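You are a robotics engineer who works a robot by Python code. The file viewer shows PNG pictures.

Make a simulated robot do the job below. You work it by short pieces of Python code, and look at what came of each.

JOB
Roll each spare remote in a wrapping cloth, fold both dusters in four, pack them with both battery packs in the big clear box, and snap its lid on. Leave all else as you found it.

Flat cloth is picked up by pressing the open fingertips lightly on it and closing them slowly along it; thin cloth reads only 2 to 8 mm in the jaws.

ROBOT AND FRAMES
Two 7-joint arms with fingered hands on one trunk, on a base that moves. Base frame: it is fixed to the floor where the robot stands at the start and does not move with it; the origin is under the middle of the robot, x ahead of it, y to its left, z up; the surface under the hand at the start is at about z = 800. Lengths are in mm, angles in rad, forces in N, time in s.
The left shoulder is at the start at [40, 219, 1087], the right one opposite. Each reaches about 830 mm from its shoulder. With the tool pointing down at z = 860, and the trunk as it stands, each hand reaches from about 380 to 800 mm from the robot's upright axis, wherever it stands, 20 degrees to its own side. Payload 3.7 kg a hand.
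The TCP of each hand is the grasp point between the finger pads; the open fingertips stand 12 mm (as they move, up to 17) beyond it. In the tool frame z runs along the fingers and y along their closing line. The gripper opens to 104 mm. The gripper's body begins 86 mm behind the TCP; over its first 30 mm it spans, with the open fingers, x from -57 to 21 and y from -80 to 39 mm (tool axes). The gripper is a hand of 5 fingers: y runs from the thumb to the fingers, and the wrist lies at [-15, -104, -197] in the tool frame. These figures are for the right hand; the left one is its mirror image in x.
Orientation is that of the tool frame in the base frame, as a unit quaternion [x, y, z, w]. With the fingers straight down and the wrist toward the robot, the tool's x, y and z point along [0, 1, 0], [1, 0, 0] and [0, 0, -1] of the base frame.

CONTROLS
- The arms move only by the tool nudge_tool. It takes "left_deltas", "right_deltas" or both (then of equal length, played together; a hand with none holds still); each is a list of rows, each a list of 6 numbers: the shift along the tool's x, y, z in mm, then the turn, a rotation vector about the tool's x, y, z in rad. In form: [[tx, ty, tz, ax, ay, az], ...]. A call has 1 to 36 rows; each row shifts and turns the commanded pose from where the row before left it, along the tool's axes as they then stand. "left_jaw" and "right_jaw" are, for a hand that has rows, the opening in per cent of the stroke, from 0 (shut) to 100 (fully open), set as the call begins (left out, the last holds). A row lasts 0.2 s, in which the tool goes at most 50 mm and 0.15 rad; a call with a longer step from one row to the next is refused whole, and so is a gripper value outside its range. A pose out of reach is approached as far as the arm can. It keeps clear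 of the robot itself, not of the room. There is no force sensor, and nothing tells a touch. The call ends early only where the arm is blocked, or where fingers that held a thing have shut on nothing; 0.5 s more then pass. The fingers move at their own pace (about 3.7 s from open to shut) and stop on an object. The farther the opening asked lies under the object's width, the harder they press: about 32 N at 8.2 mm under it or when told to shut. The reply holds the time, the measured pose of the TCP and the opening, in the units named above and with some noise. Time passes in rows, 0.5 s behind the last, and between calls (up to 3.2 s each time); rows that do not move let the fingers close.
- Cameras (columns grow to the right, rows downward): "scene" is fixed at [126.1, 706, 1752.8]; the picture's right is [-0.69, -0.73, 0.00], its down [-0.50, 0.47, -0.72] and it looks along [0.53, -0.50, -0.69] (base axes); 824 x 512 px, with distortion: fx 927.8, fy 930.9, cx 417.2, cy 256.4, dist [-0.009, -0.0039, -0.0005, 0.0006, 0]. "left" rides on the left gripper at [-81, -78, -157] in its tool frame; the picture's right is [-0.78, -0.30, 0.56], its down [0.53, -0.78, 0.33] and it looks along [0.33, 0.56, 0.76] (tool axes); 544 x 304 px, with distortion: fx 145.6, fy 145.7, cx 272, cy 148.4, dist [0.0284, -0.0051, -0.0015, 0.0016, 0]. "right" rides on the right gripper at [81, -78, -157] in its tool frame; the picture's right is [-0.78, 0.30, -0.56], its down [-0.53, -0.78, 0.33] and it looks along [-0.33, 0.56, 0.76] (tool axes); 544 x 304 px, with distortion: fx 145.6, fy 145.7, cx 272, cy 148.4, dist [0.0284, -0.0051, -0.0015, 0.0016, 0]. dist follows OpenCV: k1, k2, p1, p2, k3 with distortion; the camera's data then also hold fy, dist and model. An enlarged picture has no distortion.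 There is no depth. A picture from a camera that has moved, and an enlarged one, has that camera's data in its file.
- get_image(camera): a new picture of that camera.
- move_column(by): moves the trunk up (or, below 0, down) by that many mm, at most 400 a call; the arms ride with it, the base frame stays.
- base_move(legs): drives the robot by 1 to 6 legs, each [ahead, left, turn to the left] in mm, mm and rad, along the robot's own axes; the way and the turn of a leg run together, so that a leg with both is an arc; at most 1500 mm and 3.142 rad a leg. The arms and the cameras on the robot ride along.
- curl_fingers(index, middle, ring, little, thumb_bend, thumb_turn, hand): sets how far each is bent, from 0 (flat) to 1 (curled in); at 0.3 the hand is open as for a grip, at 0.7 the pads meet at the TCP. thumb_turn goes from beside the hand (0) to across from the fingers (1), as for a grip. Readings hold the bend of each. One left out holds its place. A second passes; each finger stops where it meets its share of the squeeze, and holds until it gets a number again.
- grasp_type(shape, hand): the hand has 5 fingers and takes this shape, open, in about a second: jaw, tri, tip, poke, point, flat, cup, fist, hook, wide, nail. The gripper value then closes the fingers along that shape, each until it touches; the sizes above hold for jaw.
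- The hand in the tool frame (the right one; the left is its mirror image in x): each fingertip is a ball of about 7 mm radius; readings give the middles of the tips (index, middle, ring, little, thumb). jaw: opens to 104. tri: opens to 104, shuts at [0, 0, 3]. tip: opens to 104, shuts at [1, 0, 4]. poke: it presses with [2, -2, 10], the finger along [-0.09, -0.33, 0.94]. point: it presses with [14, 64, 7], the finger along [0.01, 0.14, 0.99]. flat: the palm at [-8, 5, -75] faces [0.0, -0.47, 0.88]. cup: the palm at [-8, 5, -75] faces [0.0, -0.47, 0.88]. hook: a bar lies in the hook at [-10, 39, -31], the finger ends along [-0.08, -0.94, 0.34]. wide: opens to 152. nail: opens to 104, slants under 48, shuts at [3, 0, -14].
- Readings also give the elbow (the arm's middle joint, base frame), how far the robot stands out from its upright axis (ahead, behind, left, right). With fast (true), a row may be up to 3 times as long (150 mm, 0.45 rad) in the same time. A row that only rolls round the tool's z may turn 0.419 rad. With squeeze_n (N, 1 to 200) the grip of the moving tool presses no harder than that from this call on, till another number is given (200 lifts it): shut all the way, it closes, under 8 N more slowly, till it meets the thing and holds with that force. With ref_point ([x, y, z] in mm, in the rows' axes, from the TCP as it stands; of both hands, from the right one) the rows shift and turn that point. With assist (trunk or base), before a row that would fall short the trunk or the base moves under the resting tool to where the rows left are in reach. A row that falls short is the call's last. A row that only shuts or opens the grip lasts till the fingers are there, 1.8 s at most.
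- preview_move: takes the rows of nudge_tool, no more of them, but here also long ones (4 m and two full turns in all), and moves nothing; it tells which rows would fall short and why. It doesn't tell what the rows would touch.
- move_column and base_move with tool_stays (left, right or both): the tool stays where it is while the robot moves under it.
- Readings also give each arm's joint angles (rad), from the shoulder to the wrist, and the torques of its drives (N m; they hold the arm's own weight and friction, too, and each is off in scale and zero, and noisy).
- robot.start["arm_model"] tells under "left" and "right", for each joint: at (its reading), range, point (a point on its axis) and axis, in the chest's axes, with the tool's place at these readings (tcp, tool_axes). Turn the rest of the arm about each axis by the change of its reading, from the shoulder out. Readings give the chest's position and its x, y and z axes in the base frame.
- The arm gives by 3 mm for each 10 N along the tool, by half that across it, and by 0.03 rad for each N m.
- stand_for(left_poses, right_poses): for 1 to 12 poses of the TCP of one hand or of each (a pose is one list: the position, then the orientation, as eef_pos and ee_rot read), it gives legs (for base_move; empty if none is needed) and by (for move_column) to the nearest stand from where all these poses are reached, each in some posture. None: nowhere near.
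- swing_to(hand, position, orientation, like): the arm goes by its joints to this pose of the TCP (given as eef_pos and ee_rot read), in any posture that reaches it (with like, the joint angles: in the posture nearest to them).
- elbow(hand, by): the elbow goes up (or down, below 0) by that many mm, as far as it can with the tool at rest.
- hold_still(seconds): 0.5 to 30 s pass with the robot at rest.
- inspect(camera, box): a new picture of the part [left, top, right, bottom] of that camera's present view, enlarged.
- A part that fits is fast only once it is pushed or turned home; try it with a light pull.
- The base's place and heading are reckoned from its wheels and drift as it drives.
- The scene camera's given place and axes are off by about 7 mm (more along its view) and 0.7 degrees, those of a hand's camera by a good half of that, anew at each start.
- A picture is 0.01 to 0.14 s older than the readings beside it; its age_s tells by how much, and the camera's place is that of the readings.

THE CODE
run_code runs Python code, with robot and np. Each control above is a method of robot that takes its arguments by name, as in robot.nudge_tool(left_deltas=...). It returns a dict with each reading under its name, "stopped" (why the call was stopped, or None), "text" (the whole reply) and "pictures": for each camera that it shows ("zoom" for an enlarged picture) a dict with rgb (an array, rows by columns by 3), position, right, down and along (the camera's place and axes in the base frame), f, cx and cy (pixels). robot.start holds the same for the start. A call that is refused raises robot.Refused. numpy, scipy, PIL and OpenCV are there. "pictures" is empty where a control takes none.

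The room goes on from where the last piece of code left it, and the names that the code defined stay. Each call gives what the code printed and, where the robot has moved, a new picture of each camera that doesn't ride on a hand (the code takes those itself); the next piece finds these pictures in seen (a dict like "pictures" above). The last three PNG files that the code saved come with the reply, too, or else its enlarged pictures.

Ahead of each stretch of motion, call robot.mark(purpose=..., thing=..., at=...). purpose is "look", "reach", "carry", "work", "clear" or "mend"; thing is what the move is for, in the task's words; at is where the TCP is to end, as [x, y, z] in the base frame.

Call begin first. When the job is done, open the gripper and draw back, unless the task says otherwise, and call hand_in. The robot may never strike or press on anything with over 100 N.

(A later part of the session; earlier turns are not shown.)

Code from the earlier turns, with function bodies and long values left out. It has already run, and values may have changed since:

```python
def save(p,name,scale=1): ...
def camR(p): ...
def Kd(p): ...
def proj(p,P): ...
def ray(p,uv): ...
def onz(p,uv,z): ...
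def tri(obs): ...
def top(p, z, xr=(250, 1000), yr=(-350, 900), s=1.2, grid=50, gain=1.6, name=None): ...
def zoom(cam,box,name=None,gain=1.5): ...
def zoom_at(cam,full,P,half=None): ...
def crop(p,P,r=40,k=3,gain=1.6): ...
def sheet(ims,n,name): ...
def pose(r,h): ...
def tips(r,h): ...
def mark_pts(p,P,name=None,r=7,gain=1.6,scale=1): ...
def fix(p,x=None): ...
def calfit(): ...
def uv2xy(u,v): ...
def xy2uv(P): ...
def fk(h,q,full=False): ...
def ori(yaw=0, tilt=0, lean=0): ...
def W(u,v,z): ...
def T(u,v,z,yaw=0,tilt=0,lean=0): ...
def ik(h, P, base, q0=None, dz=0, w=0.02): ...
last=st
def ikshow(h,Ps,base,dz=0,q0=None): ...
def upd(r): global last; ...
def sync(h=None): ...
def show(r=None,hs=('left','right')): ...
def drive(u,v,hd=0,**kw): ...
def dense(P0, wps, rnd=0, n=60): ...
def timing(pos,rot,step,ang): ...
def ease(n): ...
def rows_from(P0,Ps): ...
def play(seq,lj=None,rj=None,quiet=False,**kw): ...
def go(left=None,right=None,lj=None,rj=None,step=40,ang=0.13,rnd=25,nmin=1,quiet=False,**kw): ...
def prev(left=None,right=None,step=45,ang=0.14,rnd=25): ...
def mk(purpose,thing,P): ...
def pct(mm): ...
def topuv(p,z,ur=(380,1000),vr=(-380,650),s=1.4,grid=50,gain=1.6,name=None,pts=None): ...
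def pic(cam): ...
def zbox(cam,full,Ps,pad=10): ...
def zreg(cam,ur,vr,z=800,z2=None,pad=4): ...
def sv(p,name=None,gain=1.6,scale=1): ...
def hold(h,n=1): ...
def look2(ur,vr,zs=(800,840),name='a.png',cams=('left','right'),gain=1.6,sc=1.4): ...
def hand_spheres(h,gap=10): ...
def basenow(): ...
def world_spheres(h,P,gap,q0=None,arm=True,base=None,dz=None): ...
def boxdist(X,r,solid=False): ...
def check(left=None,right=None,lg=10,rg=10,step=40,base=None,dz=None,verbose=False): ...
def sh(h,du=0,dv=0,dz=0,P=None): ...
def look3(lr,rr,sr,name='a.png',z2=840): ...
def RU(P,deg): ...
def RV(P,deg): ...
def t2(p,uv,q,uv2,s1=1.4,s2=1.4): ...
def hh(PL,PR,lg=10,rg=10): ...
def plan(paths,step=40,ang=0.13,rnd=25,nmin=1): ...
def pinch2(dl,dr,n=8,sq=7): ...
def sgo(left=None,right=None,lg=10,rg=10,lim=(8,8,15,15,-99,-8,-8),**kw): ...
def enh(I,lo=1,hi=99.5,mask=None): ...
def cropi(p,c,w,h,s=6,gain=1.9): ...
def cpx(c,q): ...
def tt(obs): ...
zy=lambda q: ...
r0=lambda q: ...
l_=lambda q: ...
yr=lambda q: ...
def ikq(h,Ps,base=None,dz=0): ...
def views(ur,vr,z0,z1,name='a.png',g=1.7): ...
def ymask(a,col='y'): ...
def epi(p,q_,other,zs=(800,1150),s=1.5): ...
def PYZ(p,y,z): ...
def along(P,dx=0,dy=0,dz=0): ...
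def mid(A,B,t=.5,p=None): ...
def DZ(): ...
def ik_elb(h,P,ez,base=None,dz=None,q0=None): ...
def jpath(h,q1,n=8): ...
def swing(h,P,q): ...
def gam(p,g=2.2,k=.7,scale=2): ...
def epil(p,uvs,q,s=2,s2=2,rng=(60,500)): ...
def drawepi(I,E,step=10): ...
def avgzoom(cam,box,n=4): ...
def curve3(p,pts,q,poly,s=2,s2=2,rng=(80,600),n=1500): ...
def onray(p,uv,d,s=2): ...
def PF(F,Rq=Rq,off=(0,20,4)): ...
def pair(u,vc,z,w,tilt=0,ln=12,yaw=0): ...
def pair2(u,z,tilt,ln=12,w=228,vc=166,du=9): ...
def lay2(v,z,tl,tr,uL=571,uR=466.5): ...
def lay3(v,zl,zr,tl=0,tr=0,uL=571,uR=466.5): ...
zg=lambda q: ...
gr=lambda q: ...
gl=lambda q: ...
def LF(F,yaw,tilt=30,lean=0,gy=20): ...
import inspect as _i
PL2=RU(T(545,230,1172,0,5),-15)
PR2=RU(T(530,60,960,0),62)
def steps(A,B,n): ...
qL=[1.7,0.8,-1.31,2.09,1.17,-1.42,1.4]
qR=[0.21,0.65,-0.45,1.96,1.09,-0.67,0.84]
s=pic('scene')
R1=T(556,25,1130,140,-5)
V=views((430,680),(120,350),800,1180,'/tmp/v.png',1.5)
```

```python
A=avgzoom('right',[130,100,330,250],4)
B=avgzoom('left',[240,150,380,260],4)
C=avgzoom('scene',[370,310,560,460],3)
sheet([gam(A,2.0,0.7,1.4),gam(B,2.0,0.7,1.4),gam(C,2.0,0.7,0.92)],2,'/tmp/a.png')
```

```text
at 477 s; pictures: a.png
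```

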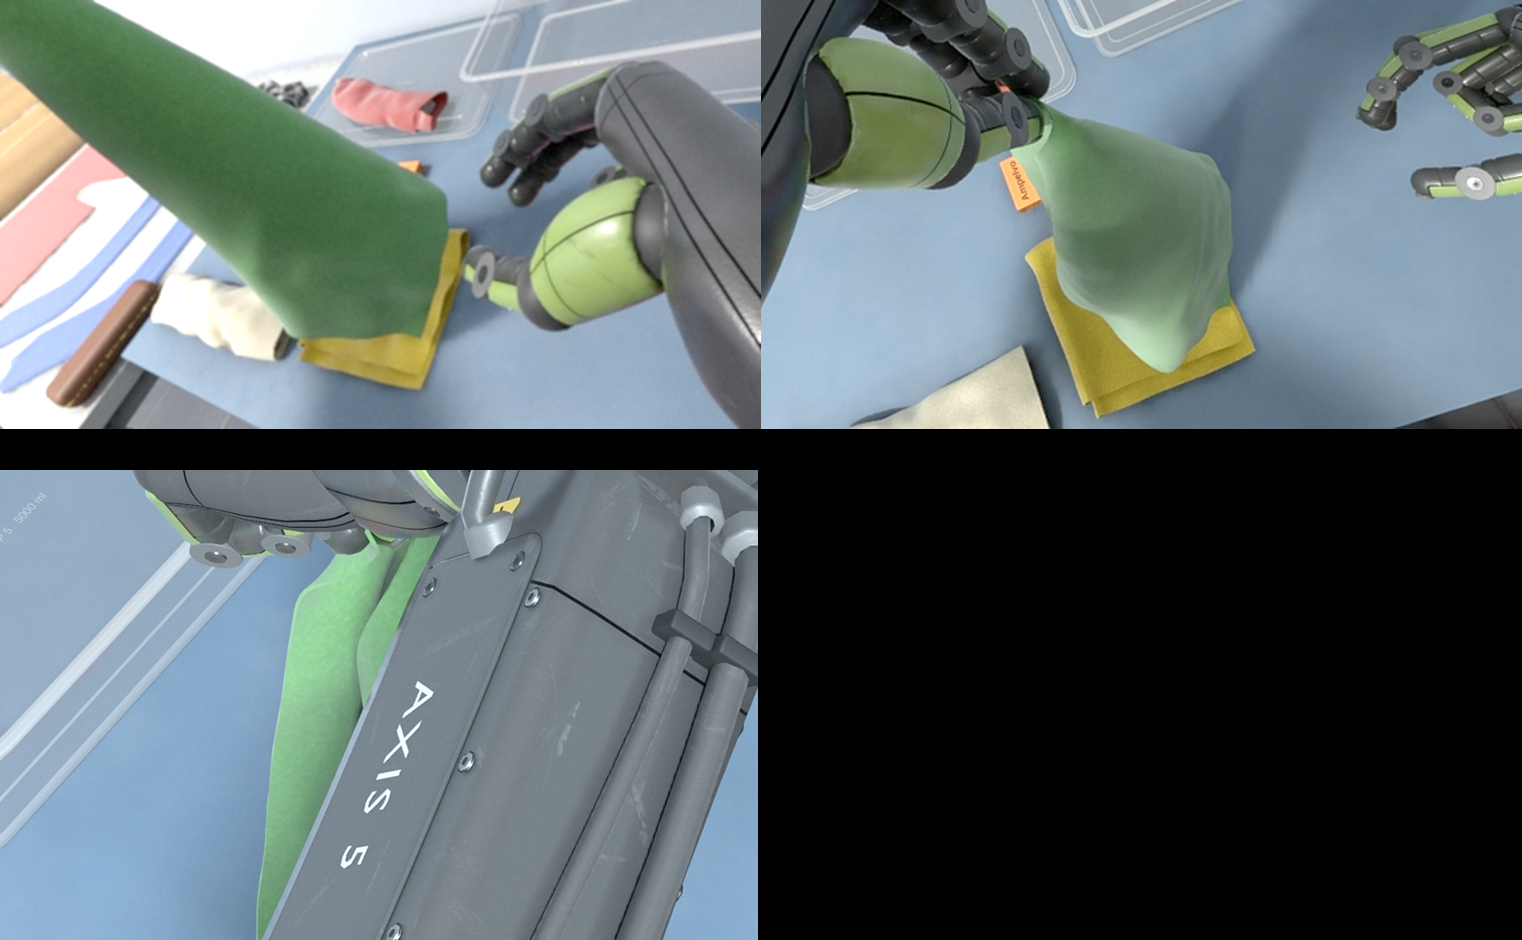

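```python
for a,b in [((447,197),(1212-761,160)),((421,336),(1230-761,303)),((300,337),(1172-761,372)),((242,280),(1060-761,290)),((421,336),(1172-761,372)),((300,337),(1110-761,325))]:
    print(a,b,t2(A,a,B,b))
print(xy2uv(np.array(A['position'])),xy2uv(np.array(B['position'])),xy2uv(np.array(C['position'])))
```

```text
(447, 197) (451, 160) (array([583., 155., 891.]), np.float64(2.0))
(421, 336) (469, 303) (array([500., 186., 822.]), np.float64(3.7))
(300, 337) (411, 372) (array([470., 238., 884.]), np.float64(3.2))
(242, 280) (299, 290) (array([510., 283., 923.]), np.float64(22.7))
(421, 336) (411, 372) (array([494., 250., 744.]), np.float64(15.3))
(300, 337) (349, 325) (array([490., 268., 863.]), np.float64(21.6))
[ 451.14085046  -40.96209278 1105.4       ] [ 454.38181262  188.76519372 1338.5       ] [ 253.0768708   669.61131478 1751.55807367]
at 477 s; pictures: none, as the robot has not moved
```

```python
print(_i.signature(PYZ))
def dirW(du,dv,dz): return W(du,dv,dz)-W(0,0,0)
def LH(u,v,z,yaw,pitch):
    # left hand: yaw about vertical, pitch about own y so that z points toward tool +x side
    P=T(u,v,z,yaw,0,0)
    from scipy.spatial.transform import Rotation as Rr
    return (P[0],P[1]*Rr.from_rotvec([0,np.radians(pitch),0]))
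for yaw,pitch in [(-90,40),(-75,35),(-60,30)]:
    P=LH(560,225,1176,yaw,pitch)
    M=P[1].as_matrix()
    print(yaw,pitch,'x',np.round(xy2uv(M[:,0]),2),'y',np.round(xy2uv(M[:,1]),2),'z',np.round(xy2uv(M[:,2]),2))
    Ps=[mid(pose(last,'left'),P,t) for t in np.linspace(0,1,9)[1:]]
    o=ikq('left',Ps,dz=DZ())
    print(o)
```

```text
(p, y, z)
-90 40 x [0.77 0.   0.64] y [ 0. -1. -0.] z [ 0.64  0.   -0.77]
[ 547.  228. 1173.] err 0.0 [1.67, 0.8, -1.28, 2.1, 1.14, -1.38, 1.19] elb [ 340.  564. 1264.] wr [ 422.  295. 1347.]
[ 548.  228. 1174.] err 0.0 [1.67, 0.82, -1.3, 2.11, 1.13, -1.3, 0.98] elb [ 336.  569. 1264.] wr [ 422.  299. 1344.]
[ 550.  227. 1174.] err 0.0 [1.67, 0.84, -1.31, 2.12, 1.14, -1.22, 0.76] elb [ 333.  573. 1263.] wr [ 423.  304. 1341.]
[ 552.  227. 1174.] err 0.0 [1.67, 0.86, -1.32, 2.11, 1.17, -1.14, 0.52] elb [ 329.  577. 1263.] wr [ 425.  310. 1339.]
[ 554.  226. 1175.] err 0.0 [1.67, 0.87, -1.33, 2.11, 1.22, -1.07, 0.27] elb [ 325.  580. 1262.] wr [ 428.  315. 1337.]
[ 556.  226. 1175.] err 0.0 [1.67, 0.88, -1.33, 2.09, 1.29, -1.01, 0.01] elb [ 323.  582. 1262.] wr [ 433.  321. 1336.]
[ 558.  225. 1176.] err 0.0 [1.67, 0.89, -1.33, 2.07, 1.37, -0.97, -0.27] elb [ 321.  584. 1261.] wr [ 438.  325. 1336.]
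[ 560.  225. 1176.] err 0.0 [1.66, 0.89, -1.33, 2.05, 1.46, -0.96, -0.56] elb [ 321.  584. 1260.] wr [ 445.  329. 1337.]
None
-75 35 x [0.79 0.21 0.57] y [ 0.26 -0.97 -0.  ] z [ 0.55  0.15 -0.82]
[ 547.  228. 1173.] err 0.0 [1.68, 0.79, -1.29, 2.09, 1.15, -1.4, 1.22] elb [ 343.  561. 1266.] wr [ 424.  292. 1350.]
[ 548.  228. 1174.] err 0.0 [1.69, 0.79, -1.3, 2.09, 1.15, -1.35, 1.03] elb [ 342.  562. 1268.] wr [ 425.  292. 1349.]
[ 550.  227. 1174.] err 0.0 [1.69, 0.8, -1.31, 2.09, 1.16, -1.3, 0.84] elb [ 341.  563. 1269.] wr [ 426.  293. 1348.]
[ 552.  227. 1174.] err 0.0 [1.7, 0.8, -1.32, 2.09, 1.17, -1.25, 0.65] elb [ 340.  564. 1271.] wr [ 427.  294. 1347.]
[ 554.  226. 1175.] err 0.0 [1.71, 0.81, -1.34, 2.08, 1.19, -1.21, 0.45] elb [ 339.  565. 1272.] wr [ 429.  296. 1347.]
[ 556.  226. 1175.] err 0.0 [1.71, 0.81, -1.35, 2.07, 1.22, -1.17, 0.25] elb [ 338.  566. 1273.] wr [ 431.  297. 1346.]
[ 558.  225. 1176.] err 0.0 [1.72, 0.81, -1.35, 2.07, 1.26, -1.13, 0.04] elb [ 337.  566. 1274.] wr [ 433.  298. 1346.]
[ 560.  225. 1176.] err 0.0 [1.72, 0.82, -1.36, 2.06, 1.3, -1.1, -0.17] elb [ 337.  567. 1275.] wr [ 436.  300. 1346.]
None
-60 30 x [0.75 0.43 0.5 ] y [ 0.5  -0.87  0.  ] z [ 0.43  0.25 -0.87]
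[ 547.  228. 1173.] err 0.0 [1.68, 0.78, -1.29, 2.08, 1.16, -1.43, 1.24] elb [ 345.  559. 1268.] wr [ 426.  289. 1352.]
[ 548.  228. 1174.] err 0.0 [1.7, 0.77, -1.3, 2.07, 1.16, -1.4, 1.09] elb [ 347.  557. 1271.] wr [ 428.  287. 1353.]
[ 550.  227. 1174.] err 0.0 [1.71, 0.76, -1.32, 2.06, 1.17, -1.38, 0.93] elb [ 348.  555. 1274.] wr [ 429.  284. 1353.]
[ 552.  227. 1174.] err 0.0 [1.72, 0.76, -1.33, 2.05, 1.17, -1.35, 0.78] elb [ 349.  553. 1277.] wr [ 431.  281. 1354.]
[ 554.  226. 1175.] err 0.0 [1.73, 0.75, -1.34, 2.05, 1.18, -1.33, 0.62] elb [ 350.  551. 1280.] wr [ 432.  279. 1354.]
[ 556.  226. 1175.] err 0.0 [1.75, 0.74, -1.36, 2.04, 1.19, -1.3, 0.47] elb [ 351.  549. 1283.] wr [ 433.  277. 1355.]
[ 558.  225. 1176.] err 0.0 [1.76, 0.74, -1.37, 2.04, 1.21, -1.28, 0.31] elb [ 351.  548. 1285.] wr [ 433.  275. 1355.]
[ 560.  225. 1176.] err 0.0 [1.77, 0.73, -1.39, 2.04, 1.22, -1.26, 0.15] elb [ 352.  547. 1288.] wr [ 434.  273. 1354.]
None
at 477 s; pictures: none, as the robot has not moved
```

```python
PL3=LH(575,225,1176,-90,42)
mk('work','green duster',PL3)
sgo(left=[PL3],lim=(12,8,25,15,8,-8,-8),ang=0.12)
upd(robot.hold_still(seconds=1.0))
V=views((450,700),(120,330),800,1180,'/tmp/v.png',1.7)
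```

```text
min: hands 238 box 165 wallR 42 wallB 364 table 142 ikL -0 ikR -0 rows [15, 0, 0, 12, 0, 13, 0] of 16
t 481.6 stopped None
  left [ 576.   224.7 1175.1] err [ 1.  -0.3 -0.9] [-0.3 -0.3  0.1] gap 0.0 elb [ 326.  583. 1259.] q [1.66, 0.87, -1.34, 2.02, 1.44, -0.93, -0.58]
at 486 s; pictures: scene, v.png
```

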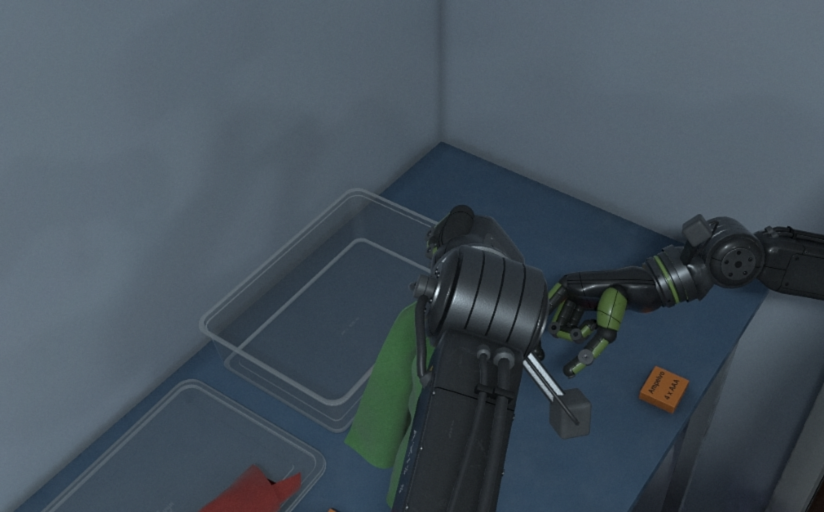

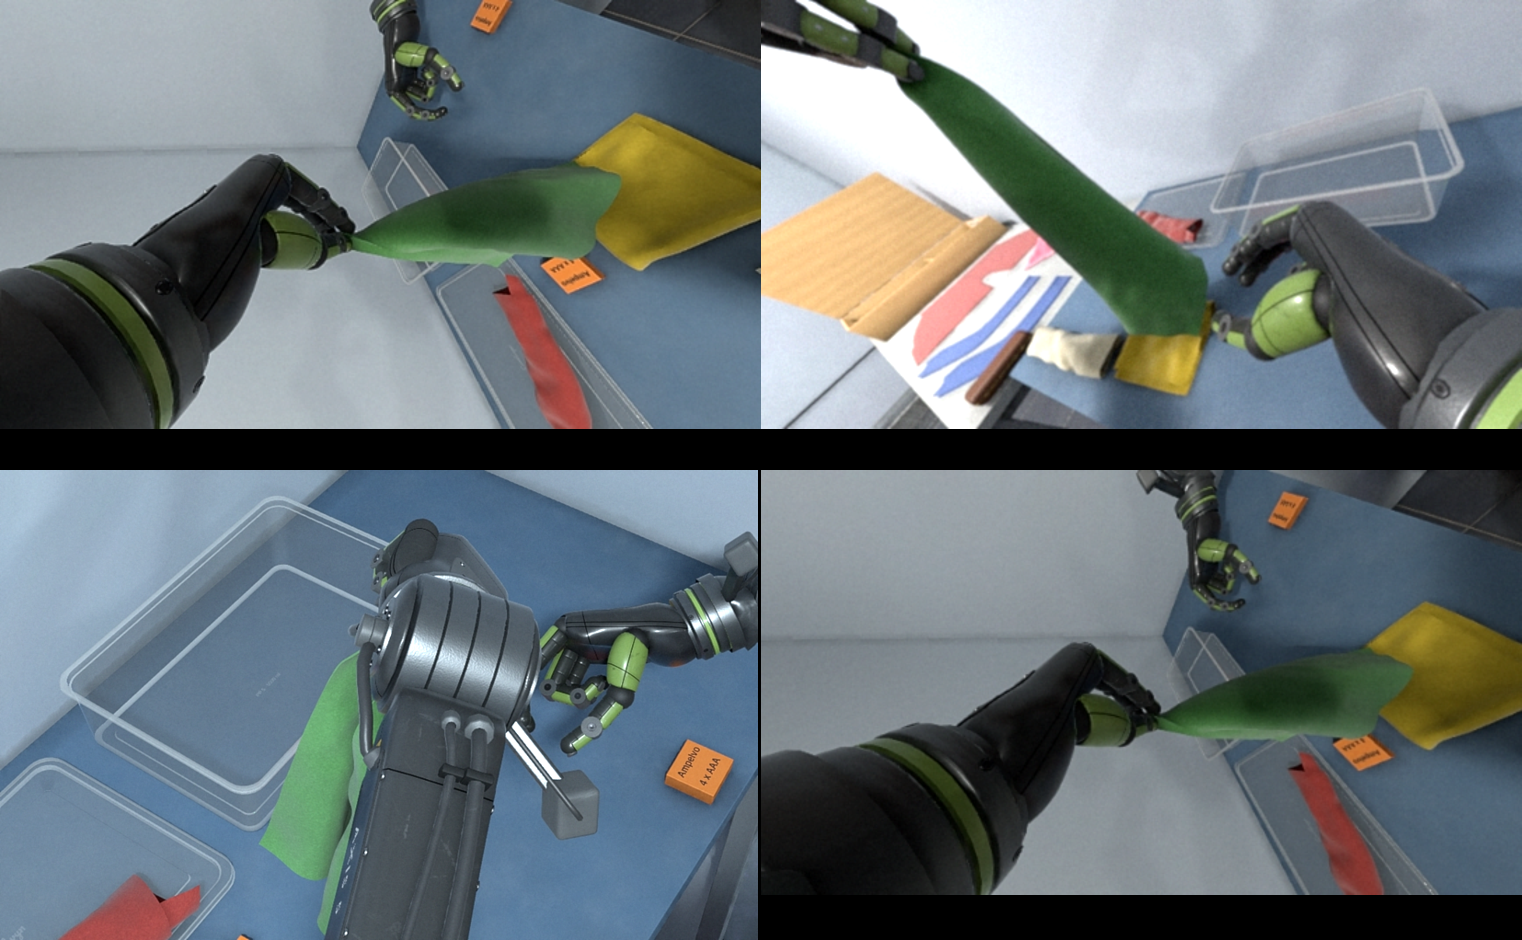

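```python
A=avgzoom('right',[90,30,210,120],4)
B=avgzoom('left',[260,145,350,205],4)
B2=avgzoom('left',[330,115,480,215],4)
C=avgzoom('scene',[320,290,480,512],3)
sheet([gam(A,2.0,0.7,1.4),gam(B,2.0,0.7,1.4),gam(C,2.0,0.7,0.92),gam(B2,2.0,0.7,1.4)],2,'/tmp/a.png')
```

```text
at 486 s; pictures: a.png
```

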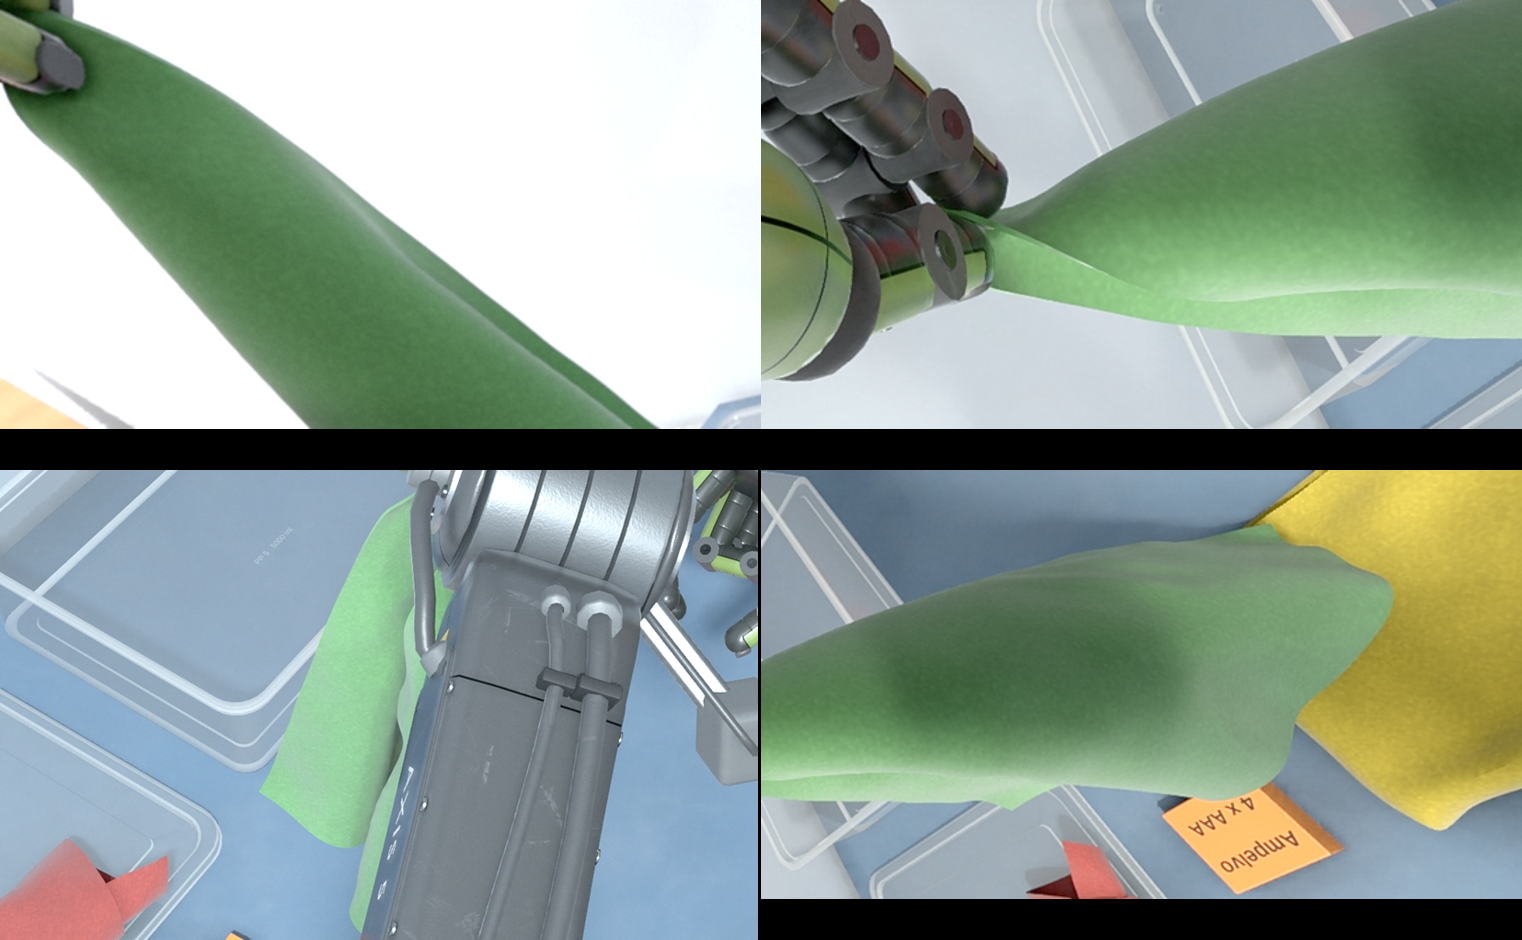

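```python
am=robot.start['arm_model']['left']
print({k:(v if k!='joints' else None) for k,v in am.items()} if isinstance(am,dict) else am)
for j in (am['joints'] if isinstance(am,dict) and 'joints' in am else []): print(j['range'])
print(t2(C,(262,792-470),B2,(1012-761,808-470),0.92,1.4))
print(t2(C,(350,848-470),B2,(1100-761,790-470),0.92,1.4))
print(t2(C,(358,925-470),B2,(1255-761,797-470),0.92,1.4))
print(t2(V['r'],(1203-761,335),B2,(1272-761,525-470),1.4,1.4))
print(t2(V['r'],(1130-761,335),B2,(1392-761,595-470),1.4,1.4))
print(T(0,0,0,90,0,12)[1].as_matrix().T.round(2), T(0,0,0,0,0,12)[1].as_matrix().T.round(2))
for P in pair(560,166,1030,228,0,12): print(np.round(xy2uv(P[0])),[np.round(xy2uv(c),2) for c in P[1].as_matrix().T])
```

```text
{'at': [0.71471, 1.01334, -0.10926, 2.05355, 1.05732, -1.79682, 0.47264], 'range': [[-1.15192, 2.96706], [-0.40143, 2.56563], [-2.56563, 2.56563], [0.03491, 2.51327], [-2.86234, 2.86234], [-2.00713, 2.00713], [-3.00197, 3.00197]], 'point': [[37.9, 149.1, 0.9], [37.9, 217.6, 1.0], [71.0, 298.5, -36.9], [164.4, 485.8, -113.6], [230.2, 458.5, -49.5], [341.0, 369.7, 90.1], [374.2, 369.8, 46.2]], 'axis': [[0.0, -1.0, -0.0014], [0.7541, -0.0009, 0.6568], [-0.3475, -0.8491, 0.3978], [0.4718, -0.5249, -0.7084], [-0.5565, 0.446, -0.701], [-0.364, -0.8893, -0.2768], [-0.6032, -0.0013, 0.7976]], 'slides': [False, False, False, False, False, False, False], 'tcp': [445.8, 355.1, -107.0], 'tool_axes': [[0.001, 1.0, 0.0024], [1.0, -0.001, 0.0017], [0.0017, 0.0024, -1.0]]}
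(array([658., 268., 944.]), np.float64(3.5))
(array([593., 281., 972.]), np.float64(5.1))
(array([574., 298., 938.]), np.float64(0.5))
(array([546., 194., 803.]), np.float64(3.5))
(array([513., 255., 875.]), np.float64(8.1))
[[-0.96 -0.17  0.21]
 [-0.17  0.98  0.  ]
 [-0.2  -0.04 -0.98]] [[-0.17  0.96  0.21]
 [ 0.98  0.17  0.  ]
 [-0.04  0.2  -0.98]]
[ 560.  280. 1030.] [array([-0.  ,  0.98, -0.21]), array([ 1.,  0., -0.]), array([-0.  , -0.21, -0.98])]
[ 560.   52. 1030.] [array([-0.  ,  0.98,  0.21]), array([1., 0., 0.]), array([ 0.  ,  0.21, -0.98])]
at 486 s; pictures: none, as the robot has not moved
```

```python
from scipy.spatial.transform import Rotation as Rr
def RVv(P,deg):
    ax=dirW(0,1,0); return (P[0],Rr.from_rotvec(ax*np.radians(deg))*P[1])
def LX(u,v,z,tilt=0,pitch=50,yaw=-180):
    return RVv(LH(u,v,z,yaw,pitch),-tilt)
P=LX(500,200,1000,30); print([np.round(xy2uv(c),2) for c in P[1].as_matrix().T])
way=[LH(545,235,1190,-135,42),LH(505,245,1190,-180,42),LX(480,200,1130,0,50),LX(444,160,1072,-8,55),LX(560,160,1030,0,55),LX(660,160,925,0,55),LX(612,160,916,10,50),LX(568,160,882,20,45),LX(538,160,834,30,45)]
Ps=[];A0=pose(last,'left')
for P in way:
    Ps+= [mid(A0,P,t) for t in (0.33,0.67,1)]; A0=P
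ikq('left',Ps,dz=DZ())
```

```text
[array([-0.38, -0.64,  0.66]), array([-0.87,  0.  , -0.5 ]), array([ 0.32, -0.77, -0.56])]
[ 566.  228. 1180.] err 0.0 [1.57, 0.91, -1.22, 1.92, 1.77, -0.96, -1.07] elb [ 318.  588. 1241.] wr [ 477.  361. 1337.]
[ 555.  232. 1185.] err 0.0 [1.5, 0.89, -1.12, 1.8, 2.03, -1.12, -1.45] elb [ 323.  584. 1228.] wr [ 504.  383. 1342.]
[ 545.  235. 1190.] err 0.0 [1.47, 0.83, -1.06, 1.66, 2.19, -1.33, -1.74] elb [ 335.  572. 1222.] wr [ 533.  394. 1347.]
[ 532.  238. 1190.] err 0.0 [1.46, 0.76, -1.04, 1.53, 2.3, -1.55, -1.95] elb [ 350.  555. 1220.] wr [ 561.  395. 1347.]
[ 518.  242. 1190.] err 0.0 [1.48, 0.67, -1.03, 1.39, 2.36, -1.78, -2.14] elb [ 368.  533. 1221.] wr [ 588.  385. 1347.]
[ 505.  245. 1190.] err 0.0 [1.5, 0.58, -1.04, 1.28, 2.39, -1.99, -2.29] elb [ 383.  508. 1225.] wr [ 609.  366. 1347.]
[ 497.  230. 1170.] err 0.0 [1.43, 0.59, -1.04, 1.36, 2.39, -1.91, -2.32] elb [ 379.  513. 1207.] wr [ 601.  358. 1321.]
[ 488.  215. 1150.] err 0.0 [1.36, 0.61, -1.03, 1.42, 2.38, -1.83, -2.34] elb [ 375.  516. 1190.] wr [ 593.  350. 1294.]
[ 480.  200. 1130.] err 0.0 [1.3, 0.61, -1.03, 1.48, 2.37, -1.76, -2.38] elb [ 370.  518. 1173.] wr [ 584.  341. 1268.]
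[ 468.  187. 1111.] err 0.0 [1.24, 0.61, -1.04, 1.52, 2.37, -1.71, -2.38] elb [ 366.  517. 1157.] wr [ 578.  332. 1240.]
[ 456.  173. 1091.] err 0.0 [1.18, 0.6, -1.05, 1.55, 2.38, -1.66, -2.39] elb [ 362.  516. 1140.] wr [ 572.  323. 1211.]
[ 444.  160. 1072.] err 0.0 [1.12, 0.59, -1.06, 1.56, 2.38, -1.62, -2.41] elb [ 358.  513. 1124.] wr [ 565.  313. 1182.]
[ 482.  160. 1058.] err 0.0 [1.15, 0.52, -1.08, 1.39, 2.33, -1.68, -2.52] elb [ 371.  493. 1128.] wr [ 598.  313. 1173.]
[ 522.  160. 1044.] err 0.0 [1.19, 0.44, -1.1, 1.18, 2.28, -1.75, -2.64] elb [ 385.  469. 1134.] wr [ 632.  313. 1164.]
[ 560.  160. 1030.] err 0.0 [1.24, 0.34, -1.12, 0.93, 2.22, -1.81, -2.79] elb [ 399.  439. 1144.] wr [ 664.  313. 1155.]
[593. 160. 995.] err 0.0 [1.23, 0.12, -0.89, 0.5, 1.9, -1.98, -3.0] elb [ 411.  374. 1141.] wr [ 697.  313. 1121.]
[627. 160. 960.] err 28.7 [1.16, 0.08, -0.61, 0.48, 1.57, -1.95, -3.0] elb [ 405.  362. 1123.] wr [ 694.  316. 1101.]
[660. 160. 925.] err 57.1 [1.14, 0.08, -0.66, 0.47, 1.57, -1.82, -3.0] elb [ 403.  364. 1116.] wr [ 691.  316. 1083.]
[644. 160. 922.] err 43.5 [1.11, 0.1, -0.69, 0.54, 1.57, -1.82, -3.0] elb [ 399.  369. 1109.] wr [ 686.  310. 1083.]
[628. 160. 919.] err 30.0 [1.08, 0.12, -0.73, 0.63, 1.57, -1.82, -3.0] elb [ 395.  376. 1101.] wr [ 679.  304. 1082.]
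[612. 160. 916.] err 17.5 [1.05, 0.15, -0.76, 0.72, 1.57, -1.81, -3.0] elb [ 390.  384. 1092.] wr [ 671.  300. 1081.]
[597. 160. 905.] err 8.2 [1.01, 0.19, -0.79, 0.82, 1.57, -1.77, -3.0] elb [ 381.  396. 1079.] wr [ 657.  296. 1072.]
[583. 160. 893.] err 0.0 [0.95, 0.23, -0.81, 0.94, 1.54, -1.73, -3.0] elb [ 370.  408. 1065.] wr [ 640.  293. 1063.]
[568. 160. 882.] err 0.0 [0.88, 0.28, -0.82, 1.11, 1.5, -1.67, -2.94] elb [ 355.  424. 1049.] wr [ 615.  289. 1059.]
[558. 160. 866.] err 0.0 [0.82, 0.32, -0.82, 1.2, 1.47, -1.61, -2.94] elb [ 341.  435. 1036.] wr [ 595.  289. 1045.]
[548. 160. 850.] err 0.0 [0.75, 0.35, -0.83, 1.29, 1.42, -1.54, -2.95] elb [ 326.  445. 1024.] wr [ 574.  289. 1031.]
[538. 160. 834.] err 0.0 [0.69, 0.38, -0.84, 1.36, 1.38, -1.47, -2.96] elb [ 311.  454. 1013.] wr [ 553.  289. 1016.]
at 486 s; pictures: none, as the robot has not moved
```

```python
import io,contextlib
def quiet(f,*a,**k):
    b=io.StringIO()
    with contextlib.redirect_stdout(b): f(*a,**k)
    return b.getvalue().splitlines()
for yaw in (-180,-165,-150):
  for dz in (146,70,0):
    way=[LH(545,235,1190,-135,42),LH(505,245,1190,yaw,48),LX(480,200,1130,0,55,yaw),LX(444,160,1072,-4,55,yaw),LX(560,160,1030,8,55,yaw),LX(660,160,925,22,55,yaw),LX(612,160,916,22,50,yaw),LX(568,160,882,25,45,yaw),LX(538,160,834,30,45,yaw)]
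    o=quiet(ikq,'left',way,dz=dz)
    print(yaw,dz,[x.split('err ')[1].split(' ')[0] for x in o])
    if dz==70 or (yaw==-165): print('\n'.join(o[1:2]+o[5:6]))
```

```text
-180 146 ['0.0', '0.0', '0.0', '0.0', '0.0', '44.6', '12.8', '0.0', '0.0']
-180 70 ['0.0', '0.0', '0.0', '0.0', '0.0', '27.2', '0.0', '0.0', '0.0']
[ 505.  245. 1190.] err 0.0 [1.65, 0.56, -1.08, 1.16, 2.56, -2.01, -2.29] elb [ 384.  504. 1191.] wr [ 609.  382. 1333.]
[660. 160. 925.] err 27.2 [1.16, 0.19, -0.7, 0.82, 1.57, -1.78, -3.0] elb [ 402.  396. 1046.] wr [ 678.  308. 1093.]
-180 0 ['0.0', '3.9', '0.0', '0.0', '0.0', '14.8', '0.0', '0.0', '0.0']
-165 146 ['0.0', '0.0', '0.0', '0.0', '0.0', '17.3', '0.0', '0.0', '0.0']
[ 505.  245. 1190.] err 0.0 [1.36, 0.72, -0.89, 1.49, 2.36, -1.74, -2.15] elb [ 355.  546. 1194.] wr [ 571.  404. 1333.]
[660. 160. 925.] err 17.3 [0.95, 0.24, -0.67, 0.9, 1.57, -1.53, -3.0] elb [ 371.  411. 1067.] wr [ 653.  328. 1076.]
-165 70 ['0.0', '0.0', '0.0', '0.0', '0.0', '0.0', '0.0', '0.0', '0.0']
[ 505.  245. 1190.] err 0.0 [1.5, 0.64, -0.82, 1.37, 2.4, -1.84, -2.01] elb [ 373.  526. 1154.] wr [ 571.  404. 1333.]
[660. 160. 925.] err 0.0 [1.16, 0.32, -0.94, 0.88, 1.9, -1.51, -3.0] elb [ 394.  434. 1047.] wr [ 670.  335. 1064.]
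-165 0 ['0.0', '0.0', '0.0', '0.0', '0.0', '0.0', '0.0', '0.0', '0.0']
[ 505.  245. 1190.] err 0.0 [1.66, 0.54, -0.78, 1.2, 2.41, -1.94, -1.91] elb [ 385.  500. 1127.] wr [ 571.  404. 1333.]
[660. 160. 925.] err 0.0 [1.27, 0.35, -0.95, 0.94, 1.96, -1.56, -2.88] elb [ 402.  442. 1010.] wr [ 670.  335. 1064.]
-150 146 ['0.0', '0.0', '0.0', '0.0', '0.0', '0.0', '0.0', '0.0', '0.0']
-150 70 ['0.0', '0.0', '0.0', '0.0', '0.0', '0.0', '0.0', '0.0', '0.0']
[ 505.  245. 1190.] err 0.0 [1.48, 0.76, -0.83, 1.58, 2.33, -1.6, -1.83] elb [ 348.  558. 1150.] wr [ 527.  415. 1333.]
[660. 160. 925.] err 0.0 [1.05, 0.47, -0.97, 1.18, 1.96, -1.19, -2.8] elb [ 366.  479. 1024.] wr [ 626.  345. 1047.]
-150 0 ['0.0', '0.0', '0.0', '0.0', '0.0', '0.0', '0.0', '0.0', '0.0']
at 486 s; pictures: none, as the robot has not moved
```

```python
way=[LH(560,230,1192,-115,43),LH(505,250,1190,-170,47)]
mk('work','green duster',way[-1])
sgo(left=way,lim=(12,8,25,15,8,-8,-8),ang=0.11)
upd(robot.hold_still(seconds=1.0))
V=views((450,650),(100,330),800,1180,'/tmp/v.png',1.7)
```

```text
min: hands 239 box 165 wallR 41 wallB 340 table 142 ikL -0 ikR -0 rows [0, 0, 0, 12, 0, 2, 0] of 13
t 489.1 stopped None
  left [ 505.1  250.2 1189.6] err [ 0.1  0.2 -0.4] [-0.3  0.2  0.2] gap 0.0 elb [ 358.  550. 1221.] q [1.49, 0.72, -1.09, 1.43, 2.46, -1.77, -2.27]
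at 493 s; pictures: scene, v.png
```

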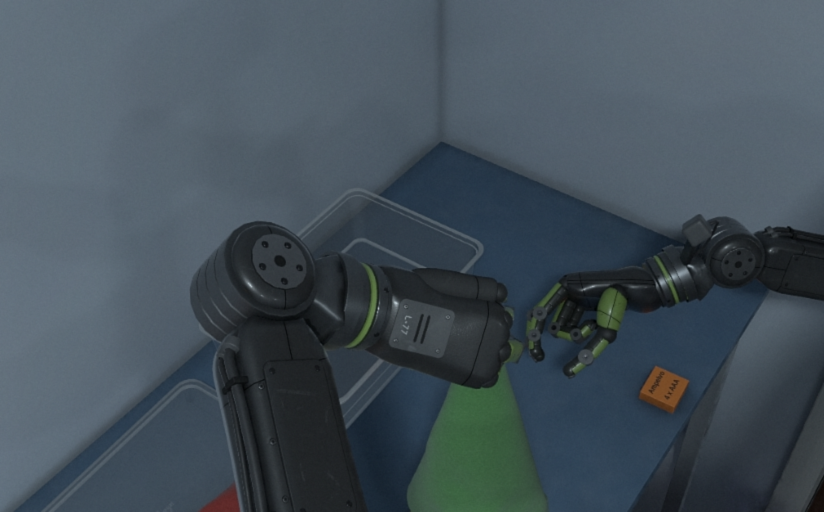

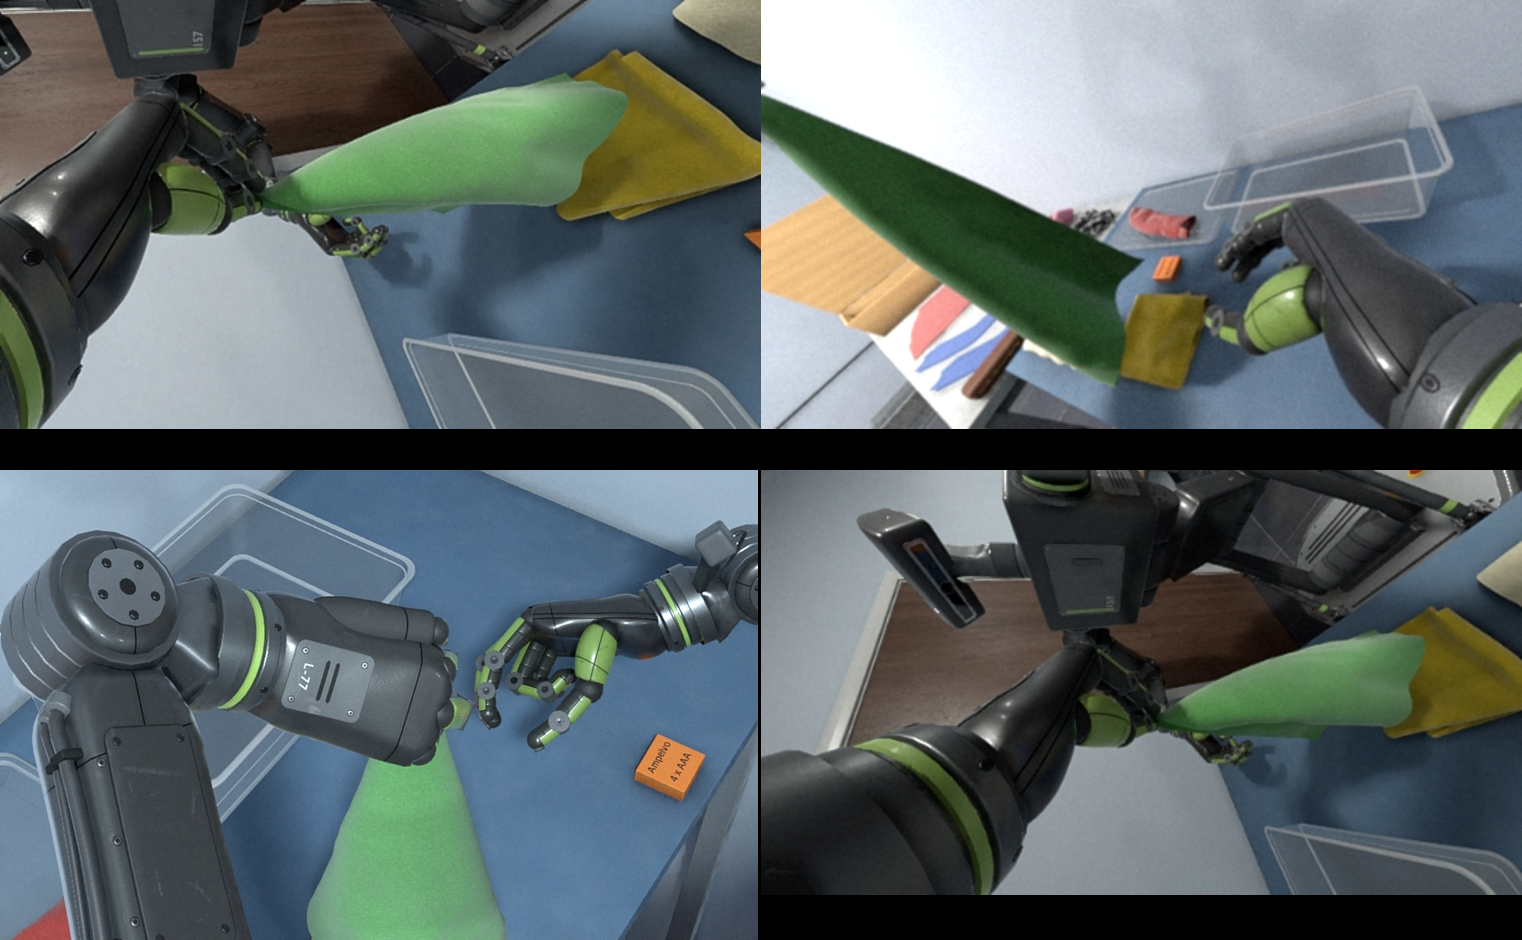

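```python
A=avgzoom('right',[150,120,290,230],4)
B=avgzoom('left',[340,135,470,215],4)
sheet([gam(A,2.2,0.65,2),gam(B,2.0,0.7,2)],1,'/tmp/a.png')
print(t2(V['r'],(1142-761,260),V['l'],(443,213)))
```

```text
(array([557., 173., 961.]), np.float64(0.4))
at 493 s; pictures: a.png
```

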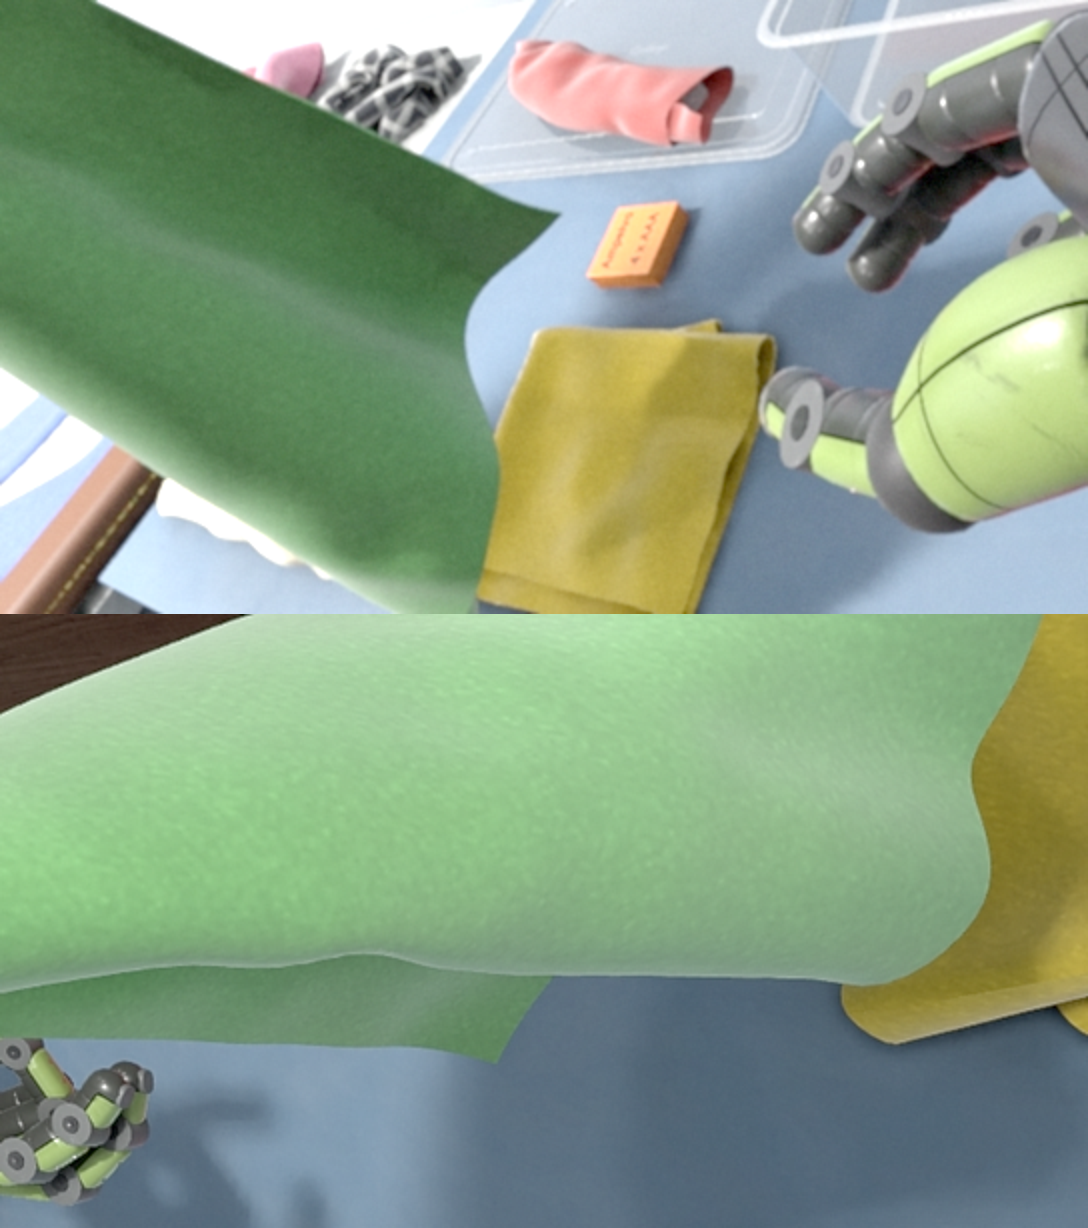

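```python
cB=t2(A,(562,213),B,(497,1063-614),2,2); print(cB)
print('hem',curve3(A,[(535,238),(510,260),(485,283)],B,[(497,449),(520,405),(551,363),(570,335)]))
print('edge',curve3(A,[(500,196),(420,158),(300,101),(160,32)],B,[(497,449),(430,436),(250,428),(0,424)]))
```

```text
(array([572., 188., 948.]), np.float64(4.4))
(535, 238) [562. 204. 941.] res 0.3 [549. 366.]
(510, 260) [553. 213. 939.] res 15.0 [570. 335.]
(485, 283) [543. 219. 939.] res 61.9 [570. 335.]
hem [[561.55316519 203.83736455 940.51258056]
 [553.23394103 213.13518926 938.52061411]
 [543.2148801  218.77788899 938.7000995 ]]
(500, 196) [560. 194. 967.] res 39.8 [429. 436.]
(420, 158) [560. 212. 988.] res 36.5 [429. 436.]
(300, 101) [ 561.  238. 1019.] res 30.7 [430. 436.]
(160, 32) [ 562.  267. 1053.] res 17.6 [430. 436.]
edge [[ 560.27350197  193.99112303  967.16410041]
 [ 560.45432608  212.13179153  988.22788624]
 [ 560.76371317  238.41265649 1018.56106117]
 [ 561.57159144  267.17577075 1052.80185598]]
at 493 s; pictures: none, as the robot has not moved
```

```python
zz=np.array([-0.42,0.83,-0.37]); zz/=np.linalg.norm(zz)
xx=np.array([-0.21,0.31,0.93]); xx-=zz*(xx@zz); xx/=np.linalg.norm(xx)
yy=np.cross(zz,xx)
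RB=Rr.from_matrix(np.stack([dirW(*xx),dirW(*yy),dirW(*zz)],1))
cB=np.array([556,172,962.])
Ppre=(W(*(cB-30*zz+12*xx)),RB)
print(xy2uv(Ppre[0]))
mk('reach','green duster',Ppre)
sgo(right=[Ppre],lim=(12,8,25,15,8,-8,-8),step=25,ang=0.09)
A2=avgzoom('right',[190,130,330,230],4)
B3=avgzoom('left',[340,135,470,215],4)
sheet([gam(A2,2.2,0.65,2),gam(B3,2.0,0.7,2)],1,'/tmp/a.png')
```

```text
[566.07958454 150.82402057 984.22565794]
min: hands 211 box 117 wallR 47 wallB 332 table 144 ikL -0 ikR -0 rows [4, 4, 0, 4, 0, 0, 1] of 5
t 495.3 stopped None
  right [566.7 151.1 983.2] err [ 0.7  0.3 -1. ] [0.4 0.1 0. ] gap 25.9 elb [ 296. -191.  998.] q [0.61, 0.38, -0.58, 1.42, 1.72, -1.0, 0.17]
at 497 s; pictures: scene, a.png
```

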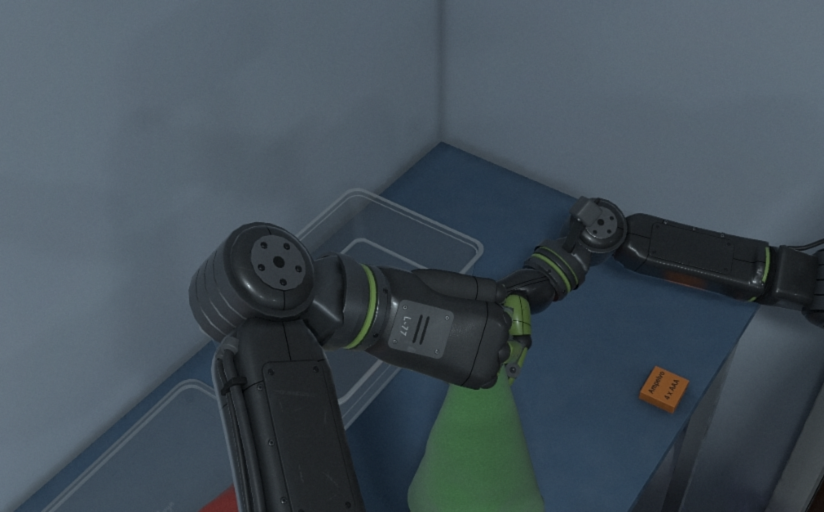

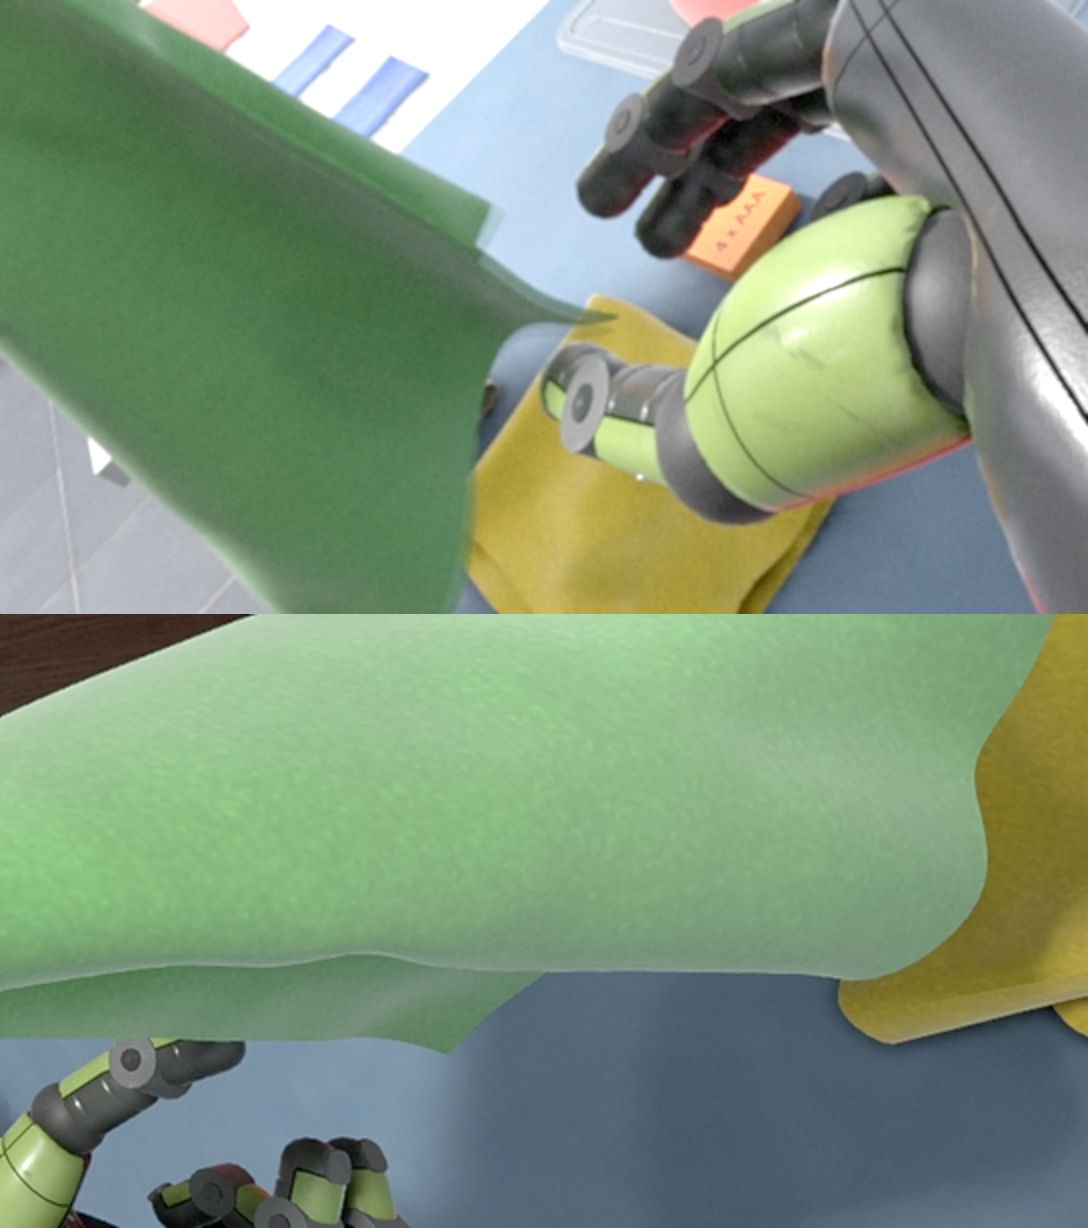

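```python
A2=avgzoom('right',[190,130,330,230],4)
B3=avgzoom('left',[320,150,430,215],4)
sheet([gam(A2,2.2,0.65,2),gam(B3,2.0,0.7,2)],1,'/tmp/a.png')
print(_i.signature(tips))
```

```text
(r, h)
at 497 s; pictures: a.png
```

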